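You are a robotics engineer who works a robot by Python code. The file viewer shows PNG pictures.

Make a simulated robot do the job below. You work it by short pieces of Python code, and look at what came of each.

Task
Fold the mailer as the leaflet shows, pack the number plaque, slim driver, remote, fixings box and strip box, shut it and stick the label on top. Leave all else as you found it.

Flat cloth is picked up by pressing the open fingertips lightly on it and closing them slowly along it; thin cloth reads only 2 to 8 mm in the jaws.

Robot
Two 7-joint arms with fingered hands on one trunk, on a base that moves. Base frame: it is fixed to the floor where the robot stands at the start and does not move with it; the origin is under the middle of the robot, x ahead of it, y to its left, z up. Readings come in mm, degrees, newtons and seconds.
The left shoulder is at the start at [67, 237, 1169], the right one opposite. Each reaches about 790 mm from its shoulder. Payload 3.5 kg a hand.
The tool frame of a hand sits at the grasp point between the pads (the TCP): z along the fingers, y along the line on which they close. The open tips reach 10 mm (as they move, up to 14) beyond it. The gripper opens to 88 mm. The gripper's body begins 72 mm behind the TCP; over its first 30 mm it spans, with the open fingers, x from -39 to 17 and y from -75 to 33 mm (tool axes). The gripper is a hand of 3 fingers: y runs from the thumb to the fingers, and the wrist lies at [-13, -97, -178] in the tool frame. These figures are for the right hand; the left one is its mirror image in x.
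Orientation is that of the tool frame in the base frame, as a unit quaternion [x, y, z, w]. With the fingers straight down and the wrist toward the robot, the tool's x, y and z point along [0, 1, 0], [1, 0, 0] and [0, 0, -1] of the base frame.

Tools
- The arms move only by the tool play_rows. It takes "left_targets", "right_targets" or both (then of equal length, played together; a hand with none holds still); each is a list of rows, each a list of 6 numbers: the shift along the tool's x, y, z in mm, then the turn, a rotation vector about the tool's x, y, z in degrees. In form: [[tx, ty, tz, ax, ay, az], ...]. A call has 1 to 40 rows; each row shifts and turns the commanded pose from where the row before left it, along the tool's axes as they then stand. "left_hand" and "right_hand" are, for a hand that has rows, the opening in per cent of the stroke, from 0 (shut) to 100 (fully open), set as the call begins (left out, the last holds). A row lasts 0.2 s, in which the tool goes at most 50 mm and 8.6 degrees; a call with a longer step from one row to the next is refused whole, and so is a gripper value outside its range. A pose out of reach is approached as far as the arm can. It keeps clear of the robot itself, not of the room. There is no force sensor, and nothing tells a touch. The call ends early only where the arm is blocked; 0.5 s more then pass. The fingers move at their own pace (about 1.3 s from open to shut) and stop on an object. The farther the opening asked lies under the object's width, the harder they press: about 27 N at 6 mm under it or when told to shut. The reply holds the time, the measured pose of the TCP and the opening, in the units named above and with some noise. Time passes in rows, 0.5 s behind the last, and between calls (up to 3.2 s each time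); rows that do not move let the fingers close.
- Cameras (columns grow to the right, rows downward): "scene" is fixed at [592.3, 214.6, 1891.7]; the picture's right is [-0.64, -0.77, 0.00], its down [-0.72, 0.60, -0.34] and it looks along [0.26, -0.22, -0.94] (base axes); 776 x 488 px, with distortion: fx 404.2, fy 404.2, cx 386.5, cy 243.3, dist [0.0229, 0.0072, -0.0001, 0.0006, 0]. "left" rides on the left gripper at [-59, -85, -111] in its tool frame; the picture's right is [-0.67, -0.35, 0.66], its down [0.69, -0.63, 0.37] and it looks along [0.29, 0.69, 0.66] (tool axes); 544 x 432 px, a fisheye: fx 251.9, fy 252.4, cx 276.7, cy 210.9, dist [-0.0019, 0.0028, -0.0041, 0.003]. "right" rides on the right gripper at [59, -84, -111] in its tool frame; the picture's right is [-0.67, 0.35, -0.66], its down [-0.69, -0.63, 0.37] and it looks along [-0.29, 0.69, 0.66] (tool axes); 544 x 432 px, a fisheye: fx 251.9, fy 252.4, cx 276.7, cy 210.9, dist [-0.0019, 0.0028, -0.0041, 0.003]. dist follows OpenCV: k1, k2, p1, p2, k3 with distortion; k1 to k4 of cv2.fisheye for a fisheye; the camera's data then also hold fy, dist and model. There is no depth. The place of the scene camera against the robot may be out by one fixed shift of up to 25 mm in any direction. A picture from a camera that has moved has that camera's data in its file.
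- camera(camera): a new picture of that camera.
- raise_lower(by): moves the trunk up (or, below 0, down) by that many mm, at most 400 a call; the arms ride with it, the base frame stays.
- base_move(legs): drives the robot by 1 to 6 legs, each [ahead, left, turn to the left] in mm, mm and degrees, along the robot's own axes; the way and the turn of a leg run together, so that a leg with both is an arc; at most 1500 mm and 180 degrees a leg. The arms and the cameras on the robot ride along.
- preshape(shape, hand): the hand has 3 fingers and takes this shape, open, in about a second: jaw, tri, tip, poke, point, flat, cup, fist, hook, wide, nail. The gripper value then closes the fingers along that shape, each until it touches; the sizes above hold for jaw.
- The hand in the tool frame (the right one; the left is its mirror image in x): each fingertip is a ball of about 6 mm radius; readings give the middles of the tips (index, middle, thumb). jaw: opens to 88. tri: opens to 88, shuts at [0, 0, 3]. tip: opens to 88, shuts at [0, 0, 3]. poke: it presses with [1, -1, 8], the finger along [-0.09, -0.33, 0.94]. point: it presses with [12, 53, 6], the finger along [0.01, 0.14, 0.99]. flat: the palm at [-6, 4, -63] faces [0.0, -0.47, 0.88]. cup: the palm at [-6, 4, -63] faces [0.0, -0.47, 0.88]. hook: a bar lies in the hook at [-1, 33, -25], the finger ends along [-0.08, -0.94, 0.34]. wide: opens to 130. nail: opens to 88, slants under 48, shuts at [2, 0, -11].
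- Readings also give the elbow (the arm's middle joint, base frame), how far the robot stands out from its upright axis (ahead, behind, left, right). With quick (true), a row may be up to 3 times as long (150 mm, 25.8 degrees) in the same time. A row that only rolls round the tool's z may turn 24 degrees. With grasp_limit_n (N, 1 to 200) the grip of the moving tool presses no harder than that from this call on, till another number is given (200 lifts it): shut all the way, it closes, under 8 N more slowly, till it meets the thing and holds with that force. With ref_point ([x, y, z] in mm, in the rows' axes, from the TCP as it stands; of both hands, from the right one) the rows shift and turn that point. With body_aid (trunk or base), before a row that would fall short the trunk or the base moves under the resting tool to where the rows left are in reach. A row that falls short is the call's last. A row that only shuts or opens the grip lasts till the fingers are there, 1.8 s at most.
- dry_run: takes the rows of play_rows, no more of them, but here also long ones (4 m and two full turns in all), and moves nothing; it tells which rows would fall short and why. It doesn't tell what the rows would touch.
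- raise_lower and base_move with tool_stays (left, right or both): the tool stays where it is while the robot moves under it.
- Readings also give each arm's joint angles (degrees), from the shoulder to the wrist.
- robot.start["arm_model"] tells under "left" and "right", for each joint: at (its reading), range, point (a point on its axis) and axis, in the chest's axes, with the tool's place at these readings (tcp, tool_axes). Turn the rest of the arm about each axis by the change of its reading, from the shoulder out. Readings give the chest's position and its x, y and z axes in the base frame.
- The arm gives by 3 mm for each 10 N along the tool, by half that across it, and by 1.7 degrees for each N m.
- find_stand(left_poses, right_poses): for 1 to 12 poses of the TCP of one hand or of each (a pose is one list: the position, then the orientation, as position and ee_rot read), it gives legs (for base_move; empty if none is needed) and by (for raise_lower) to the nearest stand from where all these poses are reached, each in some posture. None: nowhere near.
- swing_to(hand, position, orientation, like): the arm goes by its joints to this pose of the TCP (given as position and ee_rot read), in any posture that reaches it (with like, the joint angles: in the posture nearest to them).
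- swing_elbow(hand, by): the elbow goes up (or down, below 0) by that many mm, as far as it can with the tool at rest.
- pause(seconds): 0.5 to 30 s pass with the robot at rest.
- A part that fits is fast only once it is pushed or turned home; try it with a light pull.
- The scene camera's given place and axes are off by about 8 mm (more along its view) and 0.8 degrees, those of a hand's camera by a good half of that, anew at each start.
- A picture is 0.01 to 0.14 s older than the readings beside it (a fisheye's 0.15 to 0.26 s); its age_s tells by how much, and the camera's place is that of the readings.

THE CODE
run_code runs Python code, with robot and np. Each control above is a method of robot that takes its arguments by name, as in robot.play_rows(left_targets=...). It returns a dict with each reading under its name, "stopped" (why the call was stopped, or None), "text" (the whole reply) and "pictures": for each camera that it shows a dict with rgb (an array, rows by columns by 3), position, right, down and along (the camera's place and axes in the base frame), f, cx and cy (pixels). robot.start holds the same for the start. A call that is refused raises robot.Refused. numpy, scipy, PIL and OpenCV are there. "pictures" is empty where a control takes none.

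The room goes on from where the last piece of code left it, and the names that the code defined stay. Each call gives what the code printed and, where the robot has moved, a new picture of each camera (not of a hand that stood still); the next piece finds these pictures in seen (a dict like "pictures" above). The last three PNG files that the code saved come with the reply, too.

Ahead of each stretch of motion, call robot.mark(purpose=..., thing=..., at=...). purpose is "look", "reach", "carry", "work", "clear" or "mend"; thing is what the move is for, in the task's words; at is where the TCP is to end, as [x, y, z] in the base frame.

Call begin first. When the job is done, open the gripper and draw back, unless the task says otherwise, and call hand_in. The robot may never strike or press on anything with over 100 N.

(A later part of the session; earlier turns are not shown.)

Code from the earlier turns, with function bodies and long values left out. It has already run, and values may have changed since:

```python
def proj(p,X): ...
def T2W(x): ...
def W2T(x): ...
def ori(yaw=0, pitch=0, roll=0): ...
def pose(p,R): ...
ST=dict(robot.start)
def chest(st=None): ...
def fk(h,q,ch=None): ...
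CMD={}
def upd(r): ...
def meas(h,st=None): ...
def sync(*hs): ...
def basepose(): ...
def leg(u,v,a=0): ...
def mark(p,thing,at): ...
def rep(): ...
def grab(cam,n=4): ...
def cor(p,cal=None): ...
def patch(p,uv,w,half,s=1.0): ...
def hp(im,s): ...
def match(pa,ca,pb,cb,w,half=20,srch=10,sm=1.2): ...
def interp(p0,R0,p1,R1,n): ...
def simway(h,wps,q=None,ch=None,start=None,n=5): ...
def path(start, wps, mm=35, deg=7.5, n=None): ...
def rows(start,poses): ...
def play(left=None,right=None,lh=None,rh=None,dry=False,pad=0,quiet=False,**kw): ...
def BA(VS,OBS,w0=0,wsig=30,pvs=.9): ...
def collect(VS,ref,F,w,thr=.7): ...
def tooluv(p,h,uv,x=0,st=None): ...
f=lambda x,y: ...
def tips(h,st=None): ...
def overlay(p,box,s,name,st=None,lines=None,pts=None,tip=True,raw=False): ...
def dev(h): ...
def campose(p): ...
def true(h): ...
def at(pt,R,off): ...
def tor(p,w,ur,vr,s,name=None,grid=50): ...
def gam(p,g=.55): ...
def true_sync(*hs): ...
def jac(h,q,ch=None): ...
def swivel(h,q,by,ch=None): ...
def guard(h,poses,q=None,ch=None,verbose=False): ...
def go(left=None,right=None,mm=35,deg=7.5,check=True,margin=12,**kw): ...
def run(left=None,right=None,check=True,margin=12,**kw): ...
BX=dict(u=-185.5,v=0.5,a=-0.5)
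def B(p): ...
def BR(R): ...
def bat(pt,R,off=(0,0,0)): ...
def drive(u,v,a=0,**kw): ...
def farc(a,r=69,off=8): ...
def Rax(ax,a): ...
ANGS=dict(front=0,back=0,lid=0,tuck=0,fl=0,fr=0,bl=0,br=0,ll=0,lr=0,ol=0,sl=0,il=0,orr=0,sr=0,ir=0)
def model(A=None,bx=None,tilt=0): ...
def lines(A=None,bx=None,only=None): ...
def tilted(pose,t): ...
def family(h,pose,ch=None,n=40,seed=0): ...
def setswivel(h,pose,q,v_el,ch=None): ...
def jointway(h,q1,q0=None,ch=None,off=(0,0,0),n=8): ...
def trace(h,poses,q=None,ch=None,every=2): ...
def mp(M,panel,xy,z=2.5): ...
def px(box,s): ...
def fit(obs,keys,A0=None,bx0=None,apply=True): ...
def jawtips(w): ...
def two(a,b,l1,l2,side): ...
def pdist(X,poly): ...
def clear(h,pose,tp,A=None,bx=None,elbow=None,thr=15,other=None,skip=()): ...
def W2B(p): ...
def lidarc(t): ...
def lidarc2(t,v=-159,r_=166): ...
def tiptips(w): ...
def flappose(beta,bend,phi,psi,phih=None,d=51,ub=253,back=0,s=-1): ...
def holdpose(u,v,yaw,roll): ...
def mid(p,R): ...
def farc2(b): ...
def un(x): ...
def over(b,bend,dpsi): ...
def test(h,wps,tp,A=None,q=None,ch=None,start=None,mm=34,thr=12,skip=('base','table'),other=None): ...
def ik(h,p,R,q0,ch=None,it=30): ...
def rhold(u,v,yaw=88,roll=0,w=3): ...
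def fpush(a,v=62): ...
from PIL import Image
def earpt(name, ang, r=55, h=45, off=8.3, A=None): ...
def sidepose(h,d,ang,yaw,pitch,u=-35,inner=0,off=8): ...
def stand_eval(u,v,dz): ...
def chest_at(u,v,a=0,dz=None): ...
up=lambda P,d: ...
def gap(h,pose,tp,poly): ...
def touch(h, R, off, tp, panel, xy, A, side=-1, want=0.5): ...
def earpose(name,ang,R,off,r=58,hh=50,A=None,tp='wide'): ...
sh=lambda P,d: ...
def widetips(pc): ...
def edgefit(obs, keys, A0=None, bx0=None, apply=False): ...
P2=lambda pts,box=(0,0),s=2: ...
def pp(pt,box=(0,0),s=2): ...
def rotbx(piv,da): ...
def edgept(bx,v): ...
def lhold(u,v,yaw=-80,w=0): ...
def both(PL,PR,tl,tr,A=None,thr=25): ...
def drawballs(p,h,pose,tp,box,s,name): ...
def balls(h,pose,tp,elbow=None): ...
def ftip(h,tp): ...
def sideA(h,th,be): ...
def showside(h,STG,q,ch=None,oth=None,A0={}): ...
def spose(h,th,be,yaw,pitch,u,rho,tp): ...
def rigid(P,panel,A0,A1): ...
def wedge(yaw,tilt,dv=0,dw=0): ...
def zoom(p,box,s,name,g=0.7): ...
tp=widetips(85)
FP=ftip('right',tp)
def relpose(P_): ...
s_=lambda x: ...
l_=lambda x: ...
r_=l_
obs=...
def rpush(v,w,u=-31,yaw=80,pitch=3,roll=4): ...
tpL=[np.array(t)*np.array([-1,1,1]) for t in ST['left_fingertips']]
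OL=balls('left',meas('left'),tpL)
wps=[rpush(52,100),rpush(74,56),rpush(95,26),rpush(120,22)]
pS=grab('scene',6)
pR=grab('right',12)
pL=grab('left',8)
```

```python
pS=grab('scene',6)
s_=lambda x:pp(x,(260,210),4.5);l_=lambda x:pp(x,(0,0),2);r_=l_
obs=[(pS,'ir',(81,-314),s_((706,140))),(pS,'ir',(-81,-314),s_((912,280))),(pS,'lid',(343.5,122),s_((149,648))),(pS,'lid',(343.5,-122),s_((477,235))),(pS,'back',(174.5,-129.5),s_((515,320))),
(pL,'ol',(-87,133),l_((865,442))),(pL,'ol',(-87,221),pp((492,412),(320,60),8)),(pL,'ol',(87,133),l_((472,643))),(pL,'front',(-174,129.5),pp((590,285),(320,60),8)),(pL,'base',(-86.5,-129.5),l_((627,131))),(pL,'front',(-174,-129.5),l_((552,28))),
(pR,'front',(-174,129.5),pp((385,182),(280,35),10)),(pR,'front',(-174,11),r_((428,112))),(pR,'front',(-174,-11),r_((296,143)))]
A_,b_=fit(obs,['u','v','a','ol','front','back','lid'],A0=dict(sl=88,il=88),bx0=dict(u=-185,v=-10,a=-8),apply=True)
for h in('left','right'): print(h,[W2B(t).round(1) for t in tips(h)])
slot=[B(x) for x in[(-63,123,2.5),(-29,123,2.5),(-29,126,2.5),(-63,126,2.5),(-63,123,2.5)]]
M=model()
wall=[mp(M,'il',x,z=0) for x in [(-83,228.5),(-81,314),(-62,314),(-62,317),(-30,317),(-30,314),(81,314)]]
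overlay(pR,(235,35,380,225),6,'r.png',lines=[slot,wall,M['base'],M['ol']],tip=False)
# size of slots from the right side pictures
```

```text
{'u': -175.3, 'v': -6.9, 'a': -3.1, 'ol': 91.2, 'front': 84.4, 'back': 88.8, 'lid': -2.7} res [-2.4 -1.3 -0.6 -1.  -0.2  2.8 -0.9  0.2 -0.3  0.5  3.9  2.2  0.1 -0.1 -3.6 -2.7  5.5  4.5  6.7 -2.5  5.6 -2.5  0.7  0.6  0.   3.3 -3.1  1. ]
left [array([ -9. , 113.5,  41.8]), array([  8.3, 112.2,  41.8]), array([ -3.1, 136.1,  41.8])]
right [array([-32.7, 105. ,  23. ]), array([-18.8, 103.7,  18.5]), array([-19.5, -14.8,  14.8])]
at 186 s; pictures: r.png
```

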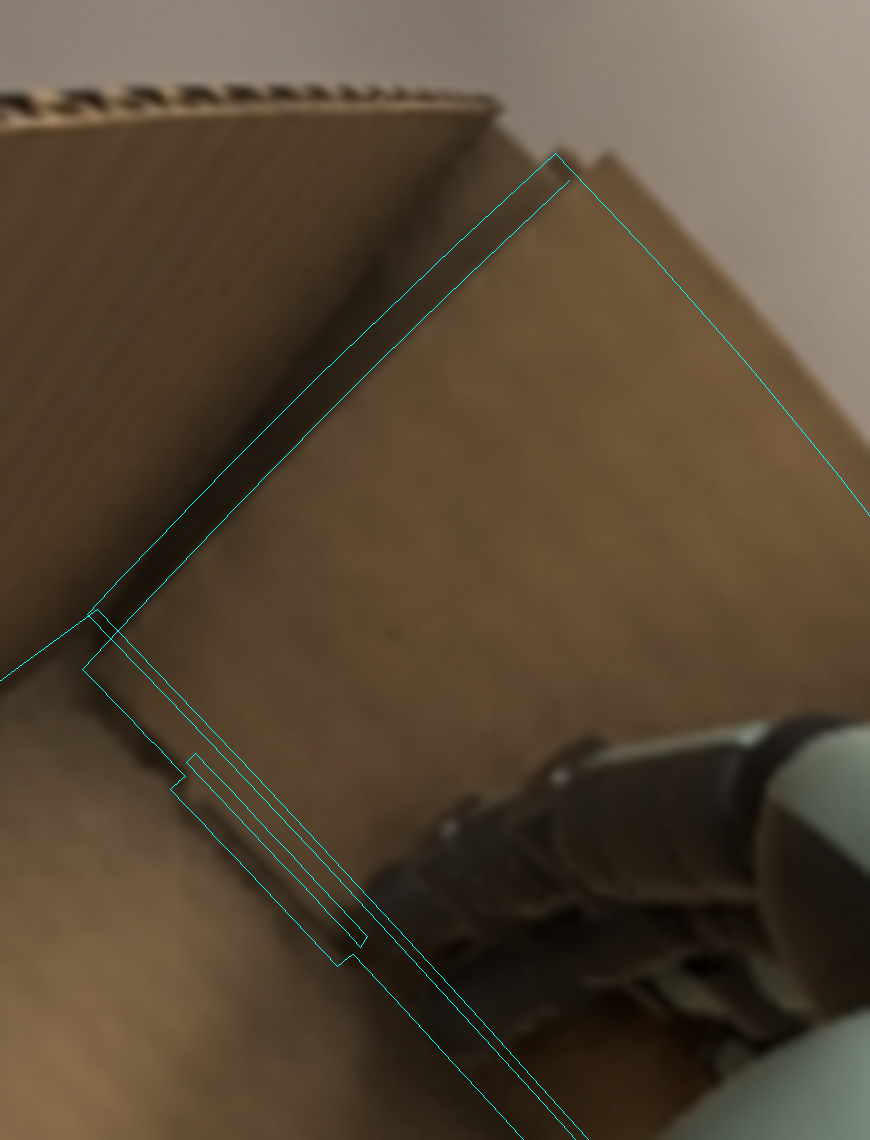

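```python
q=cor(pL)
o=pp((375,435),(320,60),8);t_=pp((275,315),(320,60),8)
X0=B([-83,133,90]);u0=proj(q,T2W(X0))[0];print(u0,o,t_-o)
for sl in(90,75,60,45,30):
    d=BR(np.eye(3))@np.array([0,-np.sin(np.radians(sl)),np.cos(np.radians(sl))]);e=proj(q,T2W(X0+9*d))[0]-u0
    print(sl,e.round(1),np.degrees(np.arctan2(-e[1],-e[0])).round(1))
print('obs',np.degrees(np.arctan2(-(t_-o)[1],-(t_-o)[0])))
e=proj(q,T2W(B([-95,100,88])))[0]-proj(q,T2W(B([-95,129,88])))[0];print('front top',np.degrees(np.arctan2(-e[1],-e[0])))
e=proj(q,T2W(B([-87,134,89])))[0]-proj(q,T2W(B([-87,134,55])))[0];print('ol edge',np.degrees(np.arctan2(-e[1],-e[0])))
zoom(pL,(120,80,440,330),3.3,'l.png',g=.8)
zoom(pS,(300,330,400,420),9,'s.png',g=.8)
```

```text
[373.9612997  121.40662932] [366.375 113.875] [-12.5 -15. ]
90 [-11.3 -14. ] 51.3
75 [-14.2 -18.4] 52.4
60 [-16.3 -21.7] 53.1
45 [-17.5 -23.8] 53.7
30 [-17.4 -24.4] 54.4
obs 50.19442890773481
front top 41.178120210257134
ol edge 62.78291275427442
at 186 s; pictures: l.png, s.png
```

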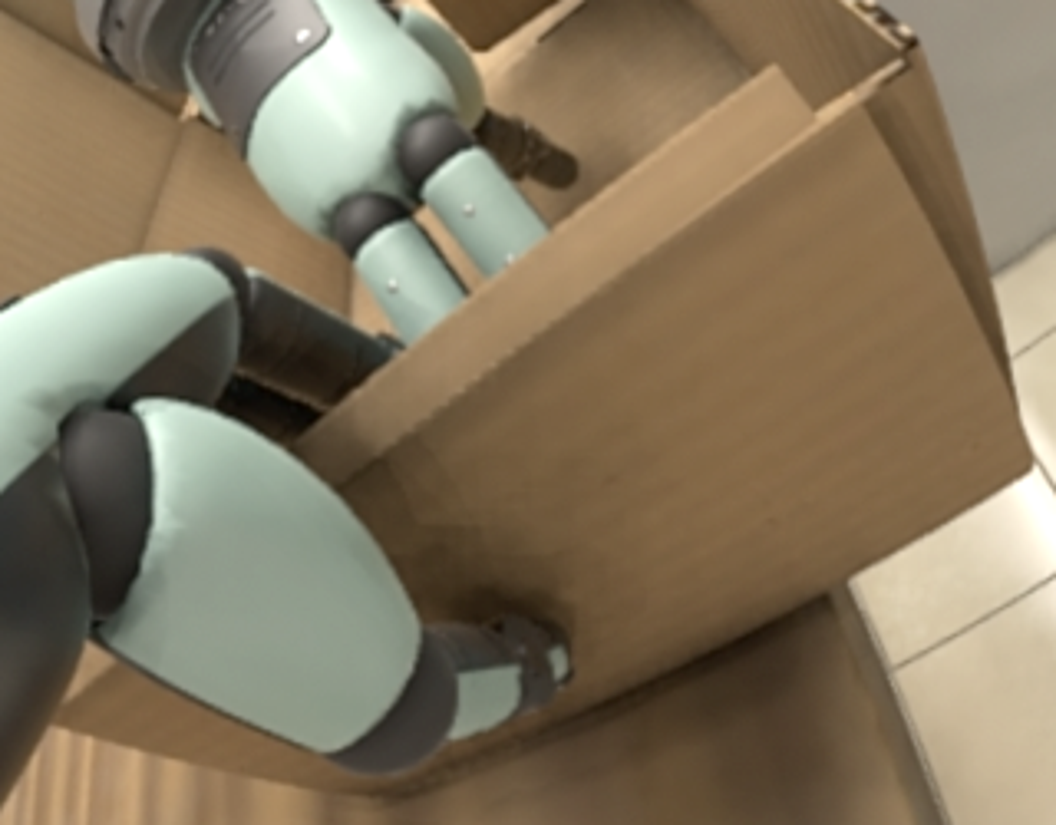

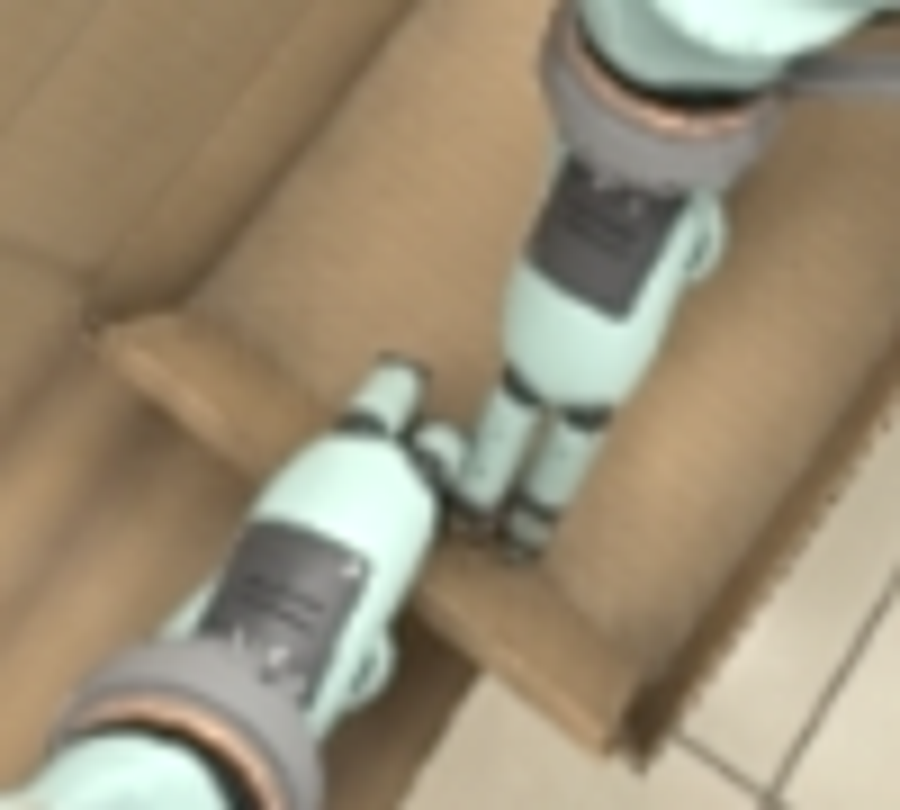

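```python
BX.update(v=-9.8,a=-3.5,u=-176)
ANGS.update(sl=87,il=87,ol=90,back=85,lid=2)
for h in('left','right'): print(h,[W2B(t).round(1) for t in tips(h)])
tpL=[np.array(t)*np.array([-1,1,1]) for t in ST['left_fingertips']];OL=balls('left',meas('left'),tpL)
print(clear('right',meas('right'),tp,other=OL,thr=12))
g1=rpush(101,21,u=-35,yaw=86,roll=2);g2=rpush(104,19,u=-38,yaw=73,roll=2)
test('right',[g1,g2],tp,other=OL,thr=14,skip=('table','fl','ol'),mm=5)
print(clear('right',rpush(120,19,u=-38,yaw=73,roll=2),tp,other=OL,thr=14))
mark('mend','left inner side wall of the mailer',g2[0])
go(right=[g1+(12,),g2+(12,)],deg=5)
pS=grab('scene',6);pL=grab('left',6);pR=grab('right',8)
zoom(pS,(260,210,470,430),4.5,'s.png')
Image.fromarray(pL['rgb']).resize((1088,864),Image.LANCZOS).save('l.png')
Image.fromarray(pR['rgb']).resize((1088,864),Image.LANCZOS).save('r.png')
```

```text
left [array([ -9.3, 116.3,  41.8]), array([  8. , 115.1,  41.8]), array([ -3.6, 139. ,  41.8])]
right [array([-32.9, 107.7,  23. ]), array([-19. , 106.5,  18.5]), array([-19. , -12. ,  14.8])]
{'middle/base': 12, 'thumb/base': 6, 'index/fl': 11, 'middle/fl': 8, 'index/il': 4, 'middle/il': 3, 'thumb/table': 9, 'index/other': 11, 'middle/other': -6}
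7 rows {'index/base': 9, 'middle/base': 9, 'thumb/base': 3, 'index/il': 4, 'middle/il': 3, 'middle/other': 0, 'thumb/front': 4, 'thumbbase/front': 13}
right clear {'block': 160, 'wall': 438, 'table': 258, 'lim': 26} e 0.000 end q [ 33.   8. -43.  71.  65. -61. -15.] elbow [-459. -259.  224.] wrist [-250.  -66.  182.]
{'index/base': 9, 'middle/base': 9, 'thumb/base': 3, 'thumb/front': 4, 'thumbbase/front': 13, 'index/fl': -2, 'middle/fl': 0, 'index/ol': 2, 'middle/ol': 5, 'index/il': -7, 'middle/il': -6, 'index/table': 13, 'middle/table': 12, 'middle/other': 8}
right clear {'block': 160, 'wall': 438, 'table': 258, 'lim': 27} e 0.000 end q [ 33.   8. -44.  71.  65. -60. -15.] elbow [-458. -259.  225.] wrist [-250.  -66.  182.]
dry 5 rows ok
t 187.8 stopped None base [-655.8  -12.2   -0.6] chest z 1252.5
left [-173.2  117.7   43.7]  err [1.7 1.2 1. ] rot [-0.2 -0.1 -0.1] w 15.8 wide elbow [-450.  326.  250.] q [ 33.  26. -28.  71.  94. -79. -39.]
    tips [[-6.6, 12.5, 1.5], [10.0, 18.1, 1.7], [2.5, -5.7, 0.8]] -> [[-177.0, 104.0, 43.0], [-159.6, 102.0, 42.8], [-171.9, 123.7, 42.5]]
right [-229.6   40.4   11.7]  err [1.3 0.1 1.1] rot [-0.2 -0.3  0.2] w 110.4 wide elbow [-460. -261.  223.] q [ 33.   8. -43.  71.  65. -61. -15.]
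    tips [[5.0, 59.5, -4.4], [-9.4, 62.4, -2.5], [0.2, -60.1, -5.1]] -> [[-213.6, 97.7, 19.3], [-199.1, 95.5, 17.1], [-250.5, -16.1, 13.7]]
at 188 s; pictures: scene, right, s.png, l.png, r.png
```

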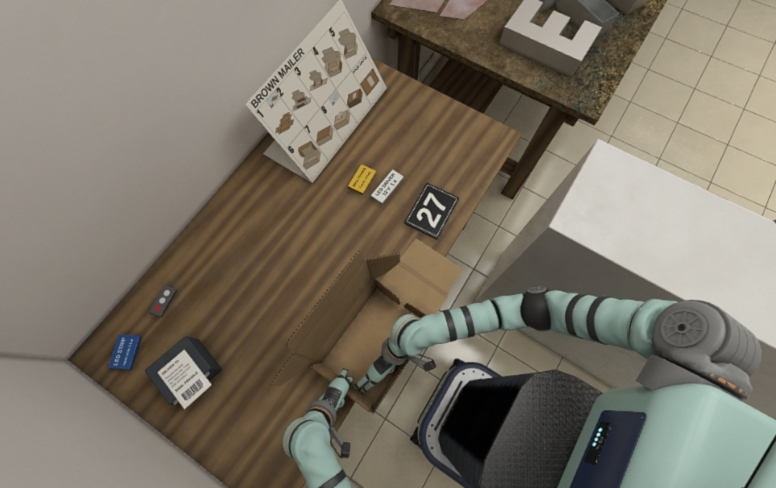

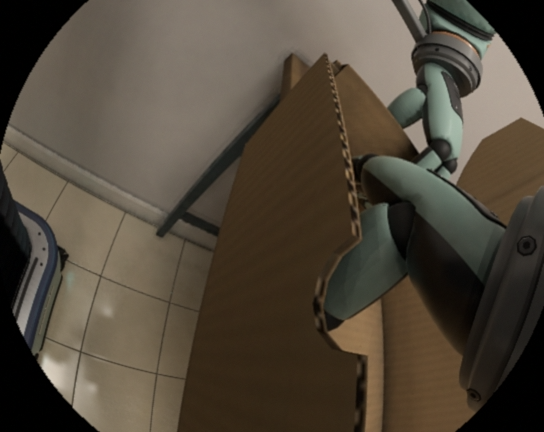

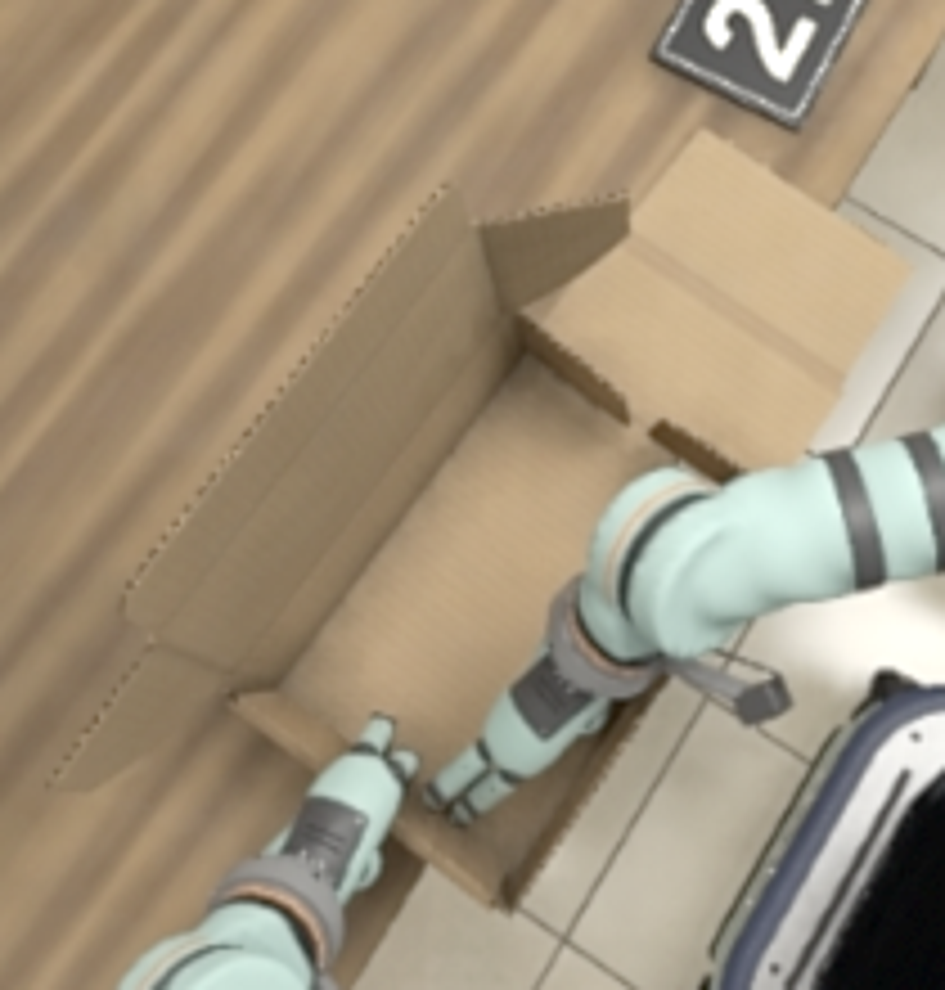

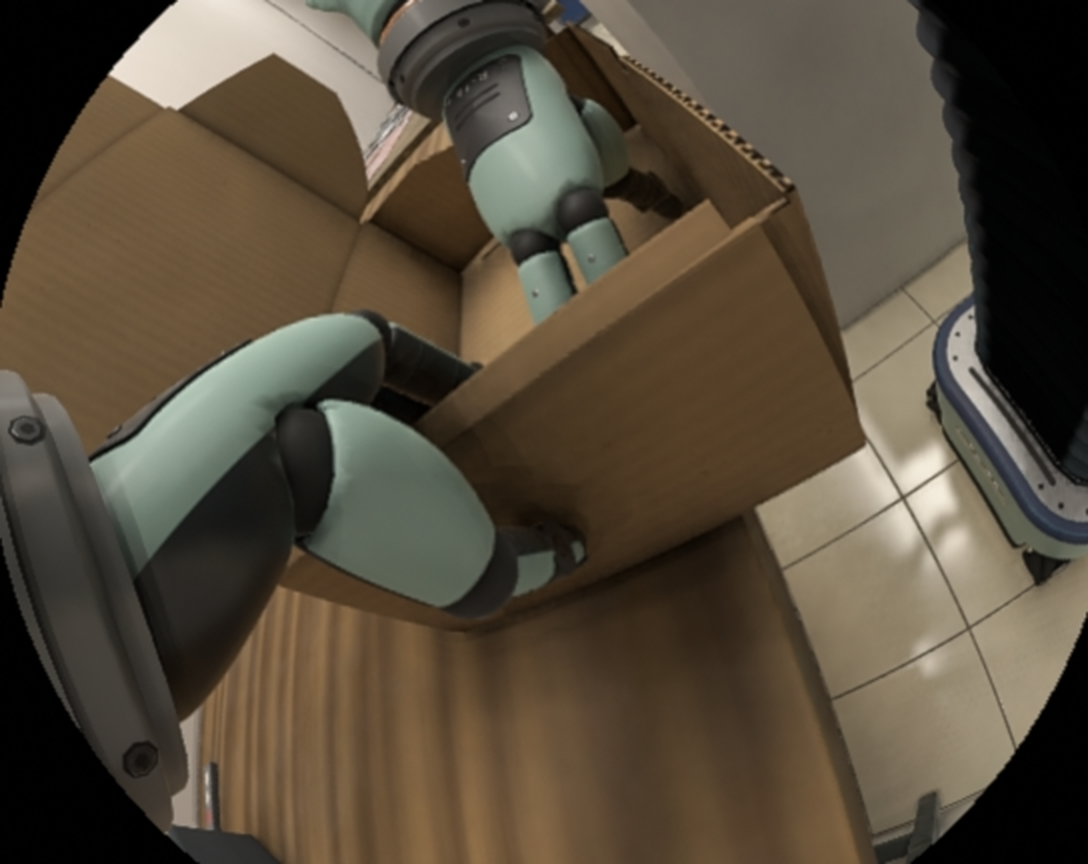

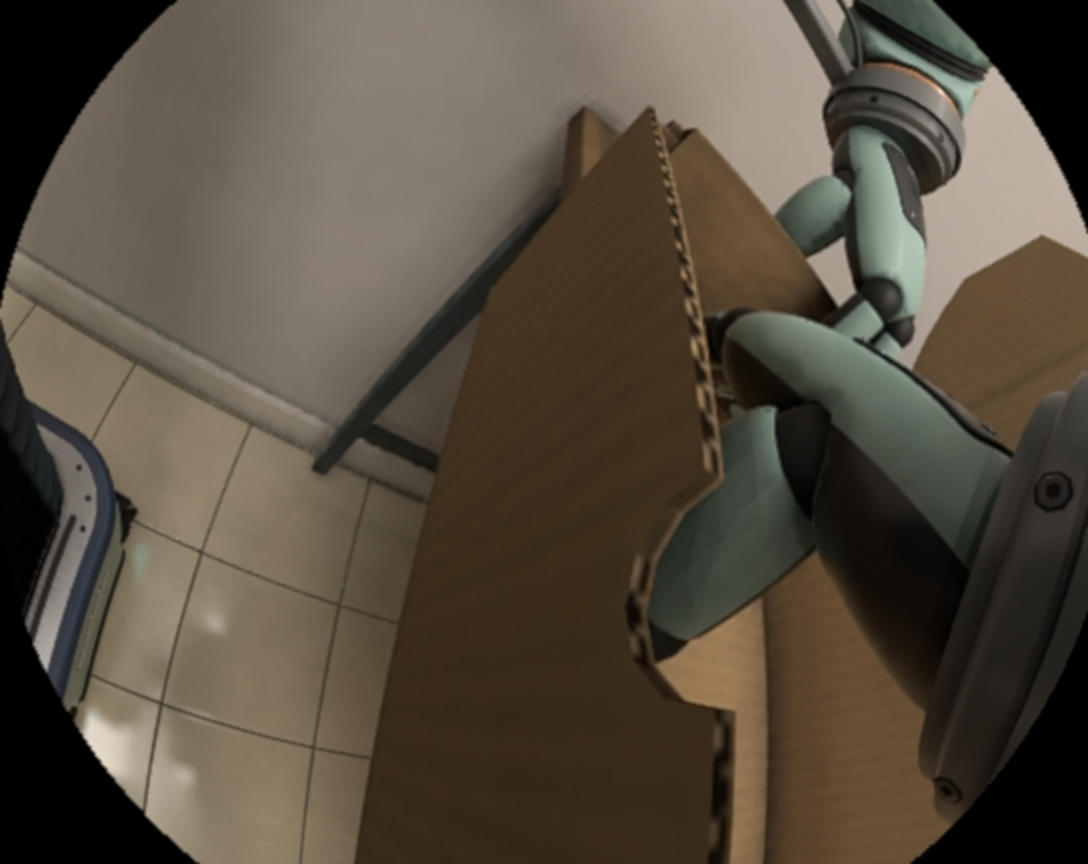

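```python
BX.update(v=-14)
for h in('left','right'): print(h,[W2B(t).round(1) for t in tips(h)])
g3=rpush(121.5,18,u=-38,yaw=73,roll=2)
cl=CMD['left'];Ld=(cl[0]+[0,0,-7],cl[1])
PRr=path(CMD['right'],[g3],mm=5);PLl=path(cl,[Ld],mm=3.5)
mark('work','tabs of the left side wall into their slots',g3[0])
run(left=[cl]*len(PRr)+PLl,right=PRr)
for h in('left','right'): print(h,[W2B(t).round(1) for t in tips(h)])
pS=grab('scene',6);pL2=grab('left',8);pR2=grab('right',8)
zoom(pS,(260,210,470,430),4.5,'s.png')
a=zoom(pL,(320,60,440,160),5,'l.png',g=.8);b=zoom(pL2,(320,60,440,160),5,'l.png',g=.8);c_=zoom(pR,(300,35,420,135),5,'r.png',g=.8);d=zoom(pR2,(300,35,420,135),5,'r.png',g=.8)
im=Image.new('RGB',(1200,1000));im.paste(a,(0,0));im.paste(b,(600,0));im.paste(c_,(0,500));im.paste(d,(600,500));im.save('r.png')
Image.fromarray(pL2['rgb']).resize((1088,864),Image.LANCZOS).save('l.png')
```

```text
left [array([ -8.2, 117.7,  43. ]), array([  9.3, 116.8,  42.8]), array([ -4.3, 137.7,  42.5])]
right [array([-44.4, 109.2,  19.3]), array([-29.8, 107.9,  17.1]), array([-74.2,  -6.6,  13.7])]
left clear {'block': 735, 'wall': 39, 'table': 272, 'lim': 47} e 0.000 end q [ 33.  25. -28.  69.  93. -78. -40.] elbow [-448.  323.  248.] wrist [-181.  224.  208.]
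right clear {'block': 164, 'wall': 425, 'table': 262, 'lim': 29} e 0.000 end q [ 34.   6. -44.  68.  64. -60. -15.] elbow [-456. -247.  226.] wrist [-249.  -52.  181.]
dry 5 rows ok
t 189.2 stopped None base [-655.8  -12.1   -0.6] chest z 1253.9
left [-172.8  119.1   40.6]  err [2.1 2.6 4.9] rot [ 0.  -0.3  0. ] w 14.9 wide elbow [-453.  328.  254.] q [ 33.  26. -28.  70.  94. -78. -40.]
    tips [[-4.1, 10.1, 0.8], [10.3, 15.3, 1.1], [2.5, -5.7, 0.8]] -> [[-174.7, 108.4, 40.4], [-159.5, 106.3, 40.1], [-171.6, 125.2, 39.4]]
right [-228.3   51.5    8.7]  err [ 1.5 -2.1 -0.9] rot [-0.1 -0.2 -0.2] w 110.1 wide elbow [-456. -252.  230.] q [ 34.   6. -44.  69.  63. -60. -15.]
    tips [[5.2, 57.8, -4.2], [-9.9, 59.9, -2.6], [0.2, -60.1, -5.1]] -> [[-212.7, 107.1, 16.0], [-197.8, 103.8, 14.0], [-249.7, -4.9, 10.7]]
left [array([ -6.1, 122.2,  40.4]), array([  9.1, 121.1,  40.1]), array([ -4.1, 139.2,  39.4])]
right [array([-44. , 118.6,  16. ]), array([-29. , 116.2,  14. ]), array([-74.1,   4.6,  10.7])]
at 189 s; pictures: scene, right, s.png, r.png, l.png
```

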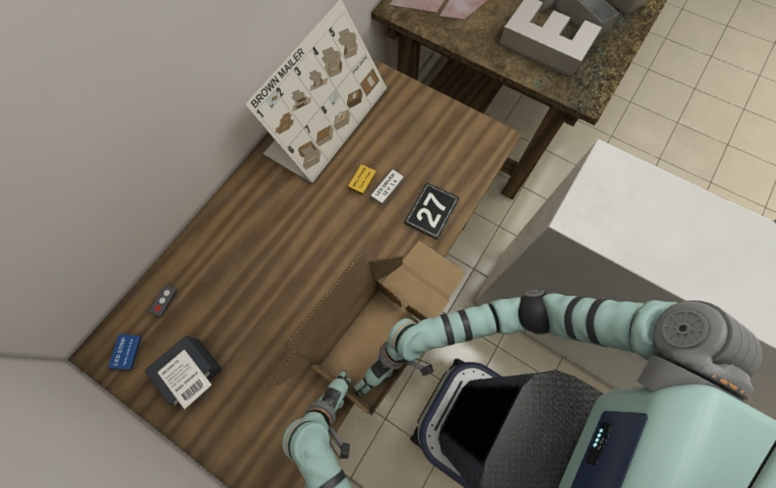

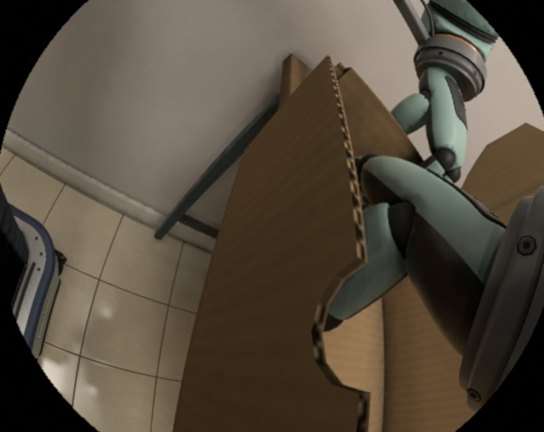

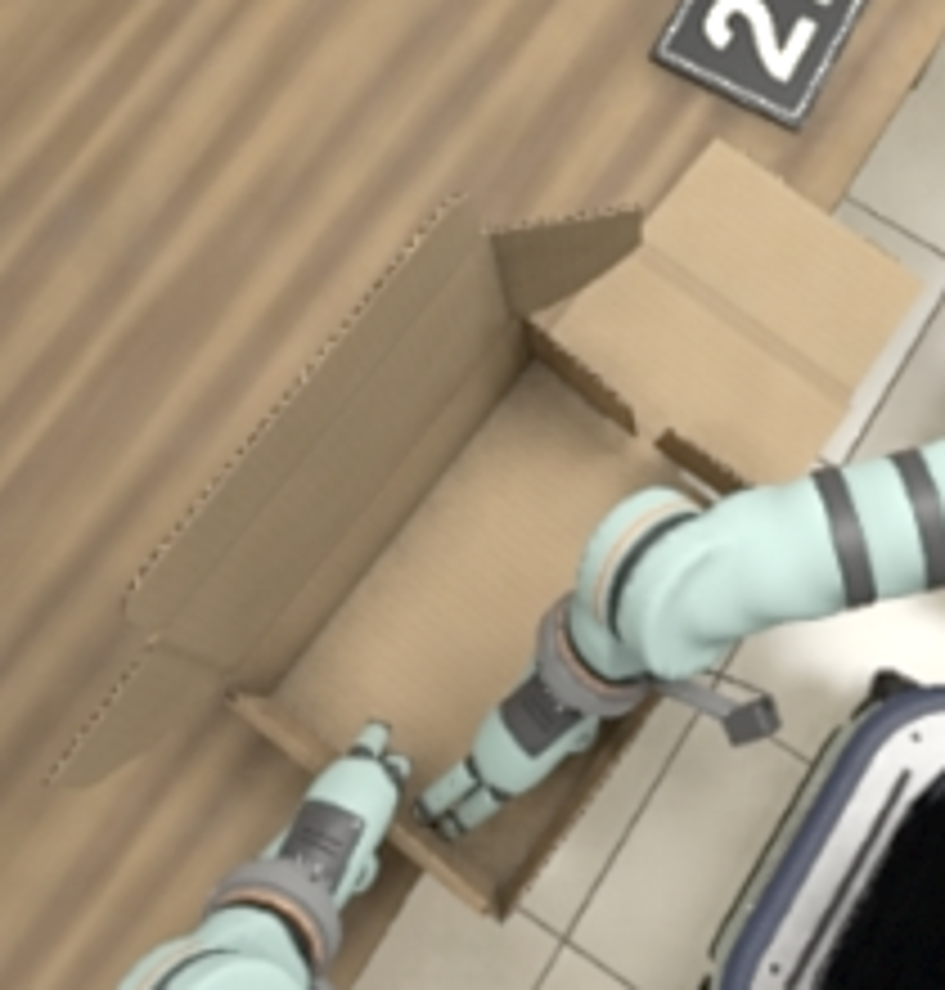

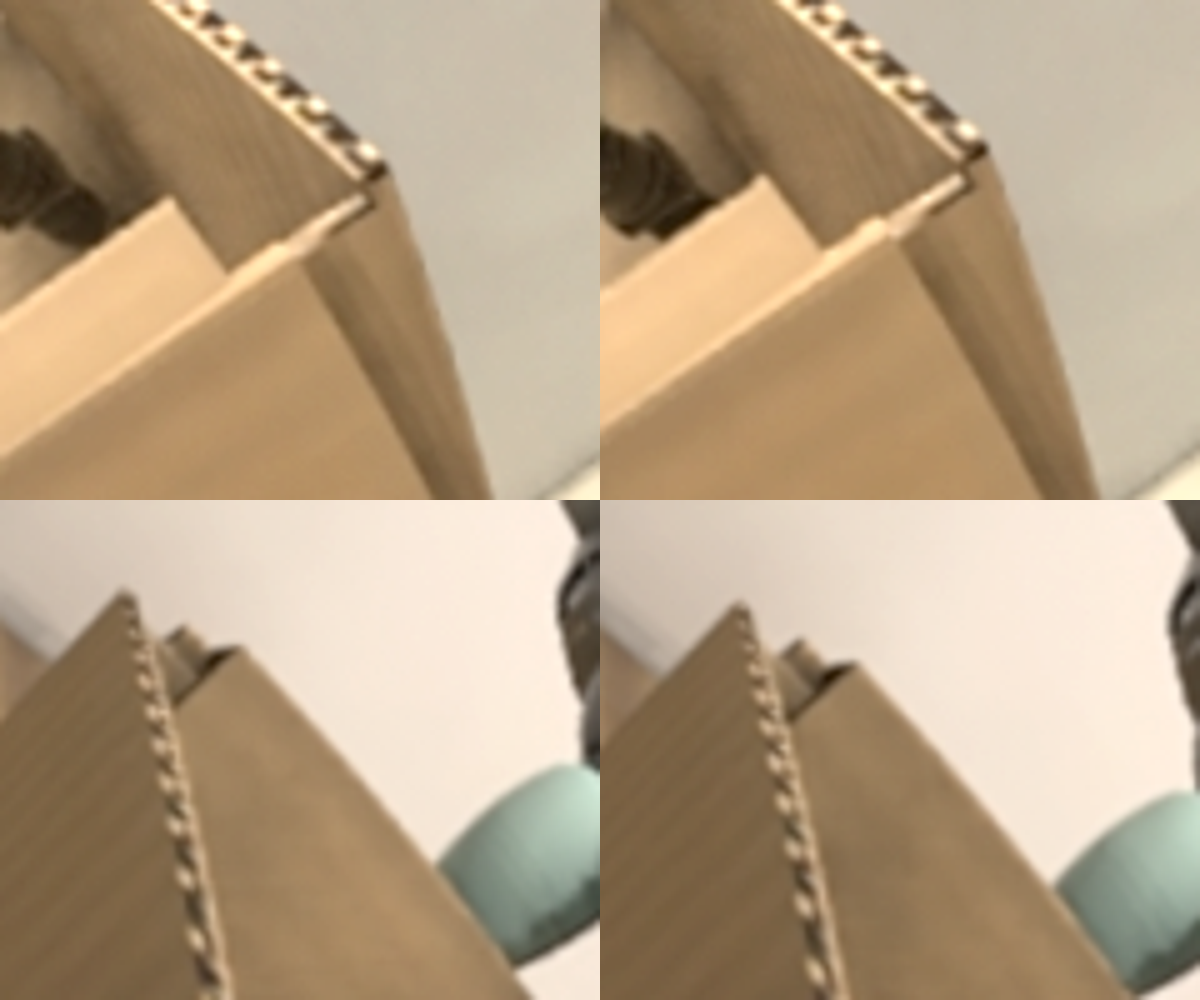

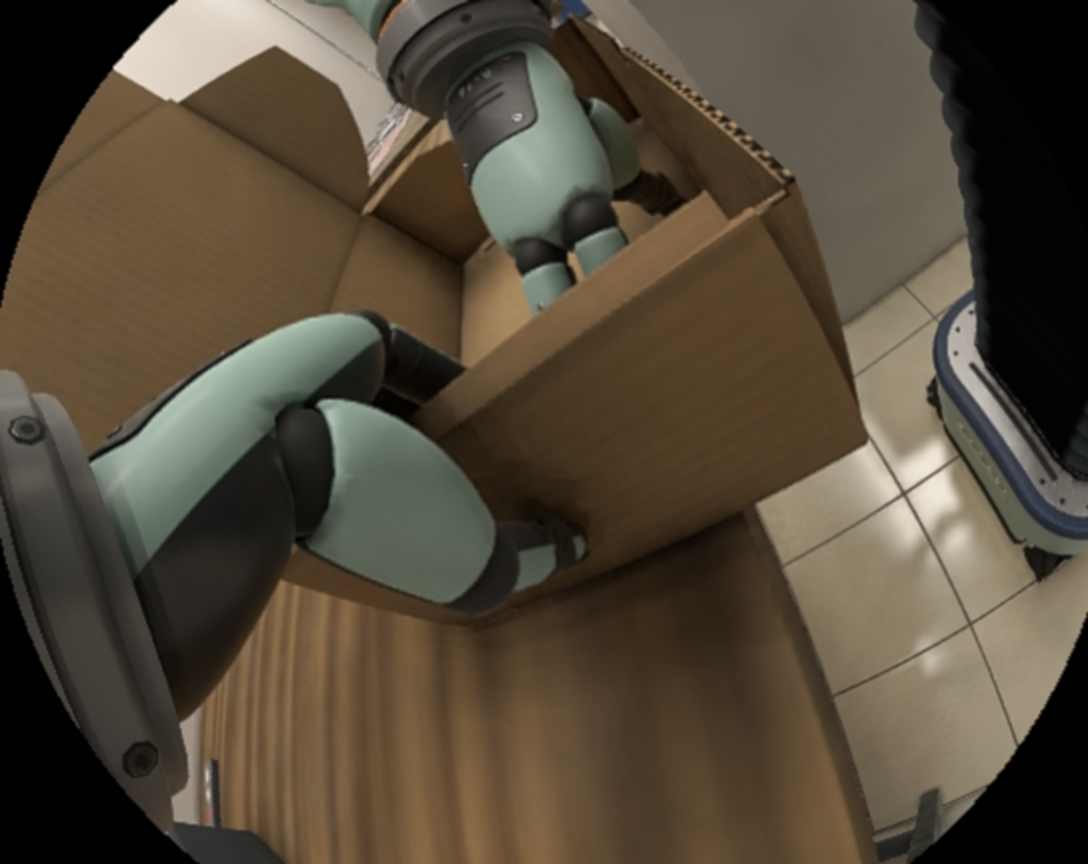

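```python
g4=rpush(111,18,u=-38,yaw=73,roll=2)
cl=CMD['left'];Lu=(cl[0]+[0,2,7],cl[1])
mark('clear','left side wall of the mailer',Lu[0])
run(left=[cl,cl,(cl[0]+[0,1,3],cl[1]),Lu],right=[CMD['right']]+path(CMD['right'],[g4],mm=5),lh=28)
for h in('left','right'): print(h,[W2B(t).round(1) for t in tips(h)])
pS=grab('scene',6);pL2=grab('left',8);pR2=grab('right',8)
zoom(pS,(260,210,470,430),4.5,'s.png')
Image.fromarray(pR2['rgb']).resize((1088,864),Image.LANCZOS).save('r.png')
Image.fromarray(pL2['rgb']).resize((1088,864),Image.LANCZOS).save('l.png')
```

```text
left clear {'block': 733, 'wall': 40, 'table': 274, 'lim': 47} e 0.001 end q [ 33.  25. -28.  69.  94. -79. -40.] elbow [-449.  324.  252.] wrist [-181.  226.  215.]
right clear {'block': 166, 'wall': 425, 'table': 265, 'lim': 28} e 0.000 end q [ 34.   7. -43.  69.  65. -60. -16.] elbow [-460. -254.  228.] wrist [-250.  -63.  181.]
dry 4 rows ok
t 192.0 stopped None base [-655.8  -12.2   -0.6] chest z 1254.4
left [-174.2  119.5   43.7]  err [0.8 1.  1. ] rot [-0.1 -0.2 -0.1] w 36.6 wide elbow [-451.  329.  251.] q [ 33.  26. -28.  71.  94. -79. -39.]
    tips [[-4.9, 24.3, 3.3], [8.6, 24.5, 1.9], [0.0, -24.6, 3.0]] -> [[-173.9, 94.5, 41.8], [-160.6, 97.2, 43.0], [-179.3, 143.3, 39.3]]
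right [-230.4   43.9   11.4]  err [-0.   0.7  1.8] rot [ 0.  -0.1  0.3] w 109.6 wide elbow [-459. -255.  229.] q [ 34.   8. -44.  70.  64. -61. -15.]
    tips [[4.7, 60.7, -4.1], [-9.4, 60.9, -3.5], [0.2, -60.1, -5.1]] -> [[-213.9, 102.1, 18.9], [-200.6, 97.5, 17.8], [-251.3, -12.7, 13.3]]
left [array([ -4.5, 108.5,  41.8]), array([  8.6, 112. ,  43. ]), array([-12.9, 156.8,  39.3])]
right [array([-44.9, 113.6,  18.9]), array([-31.4, 109.8,  17.8]), array([-75.2,  -3.3,  13.3])]
at 192 s; pictures: scene, right, left, s.png, r.png, l.png
```

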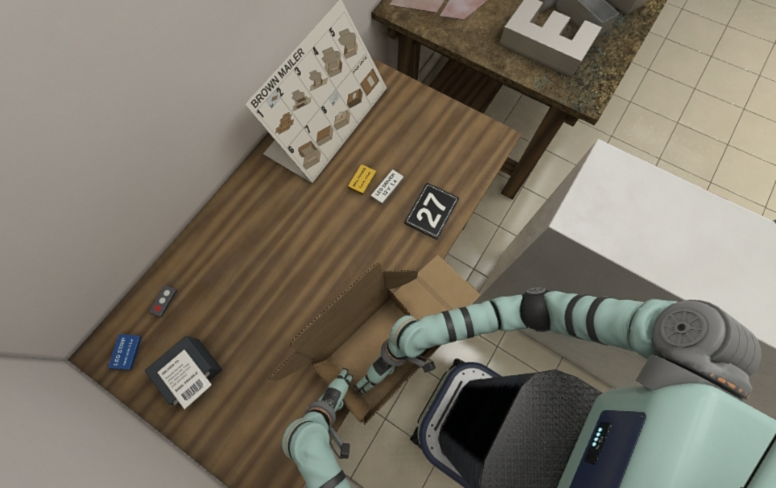

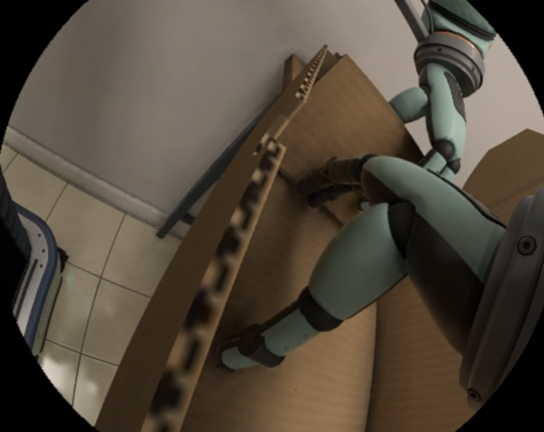

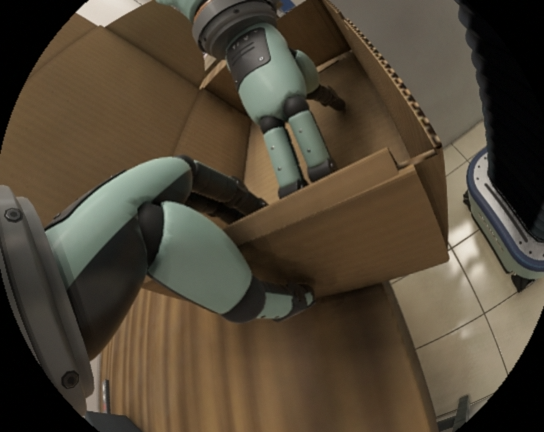

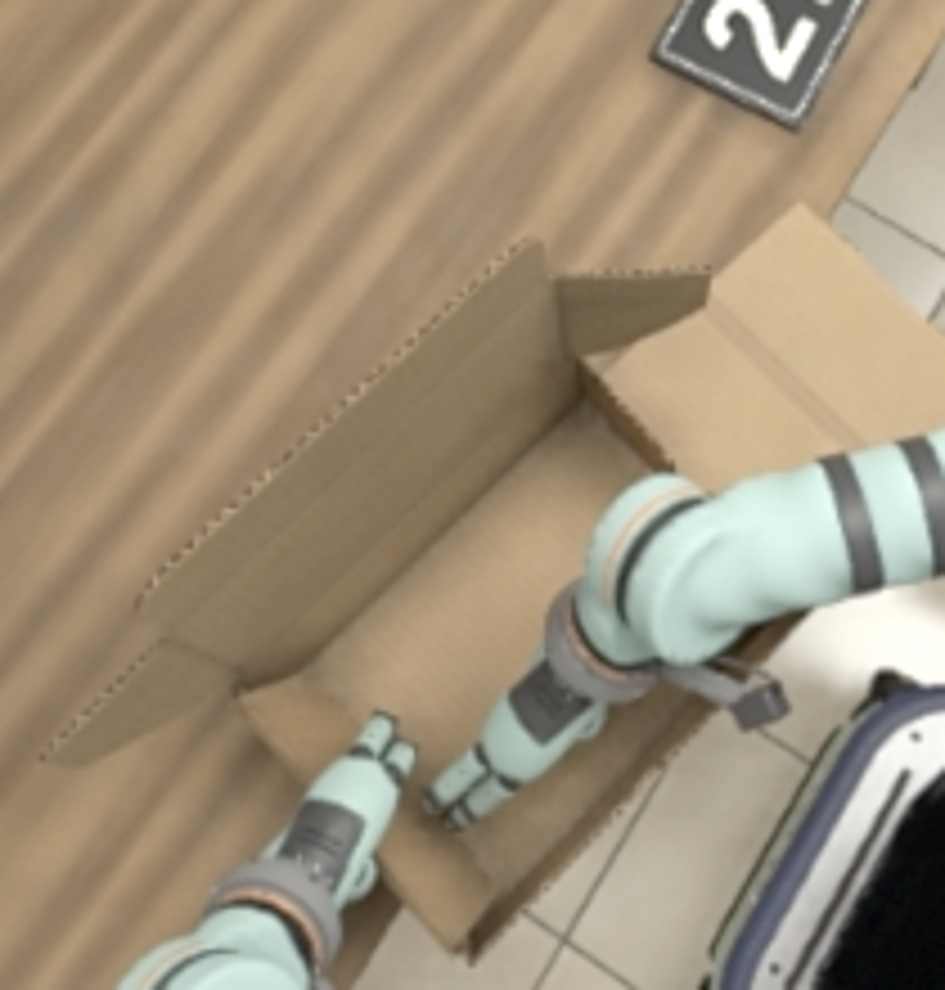

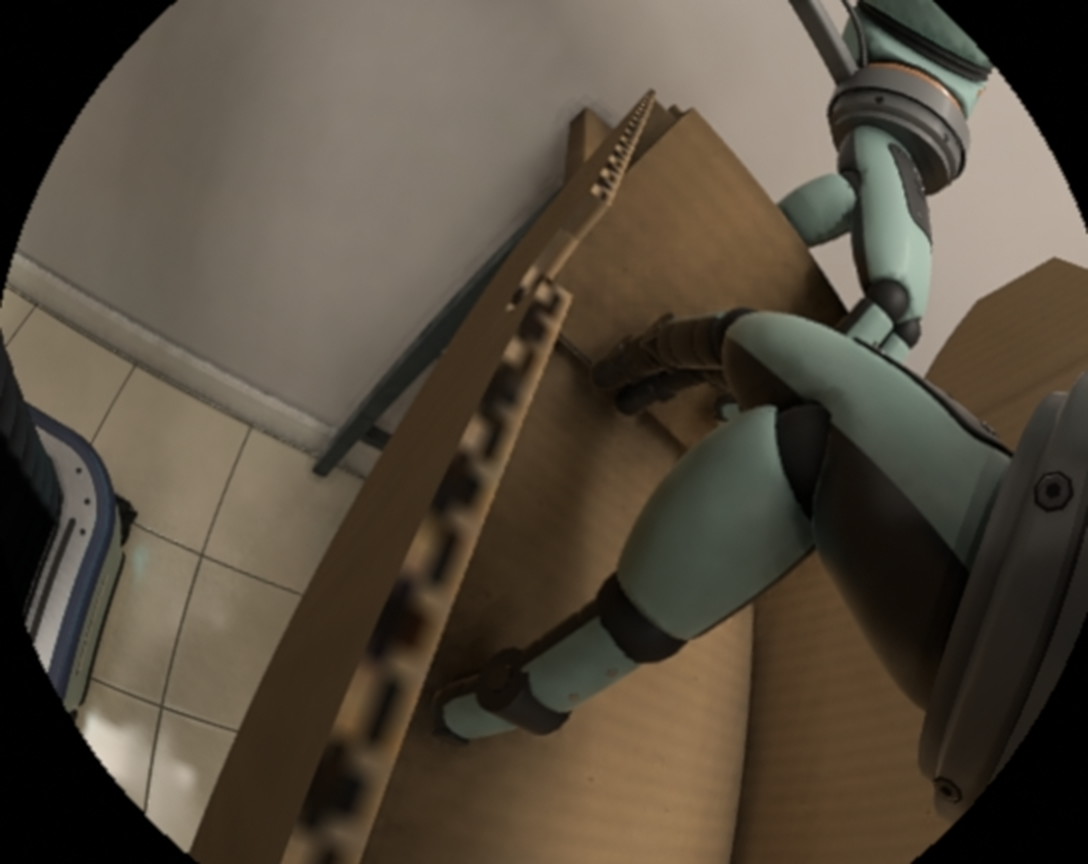

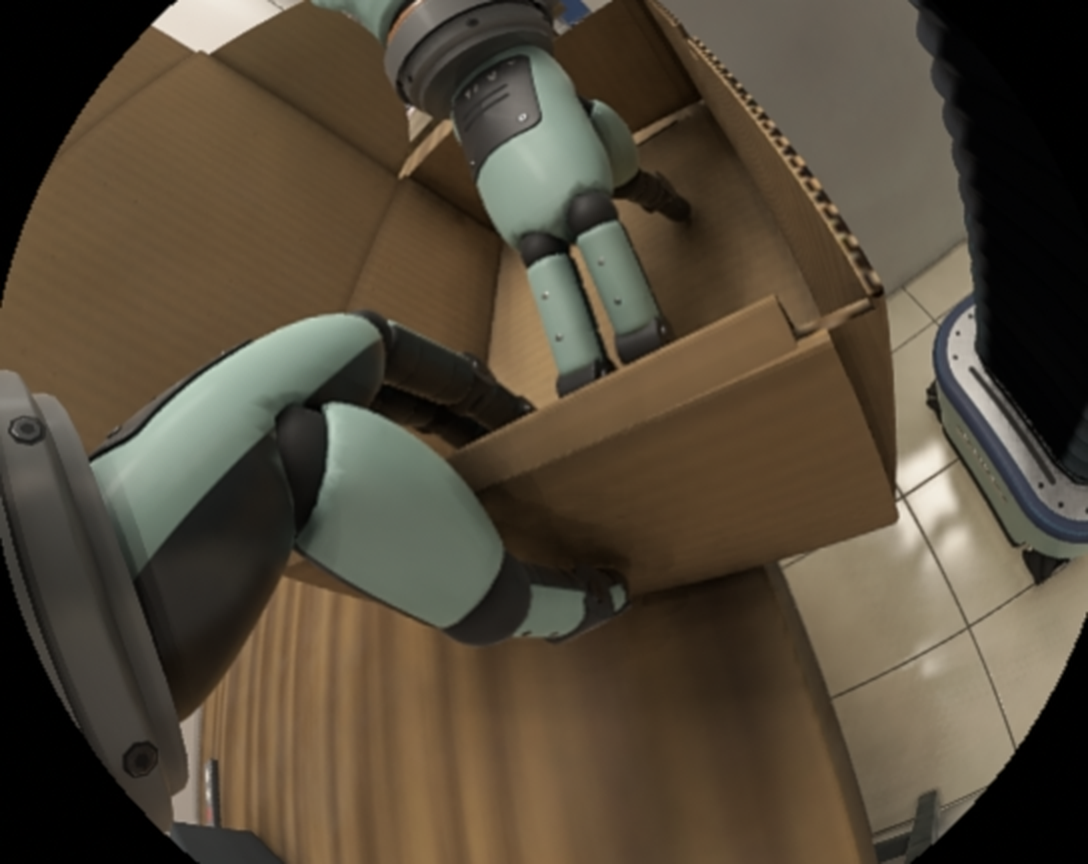

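```python
pLc,pRc=pL,pR   # closed state, t=188
a=zoom(pLc,(340,85,410,135),13,'l.png',g=.8);b=zoom(pRc,(315,45,365,90),18,'r.png',g=.8)
zoom(pL2,(365,130,455,195),11,'s.png',g=.8)
for p in(pLc,pRc,pL2,pR2): print(W2T(cor(p)['position']).round(1))
```

```text
[-242.9  188.6  141.2]
[-307.7  -20.2  110.4]
[-242.3  190.   141.8]
[-308.3  -17.5  108. ]
at 192 s; pictures: l.png, r.png, s.png
```

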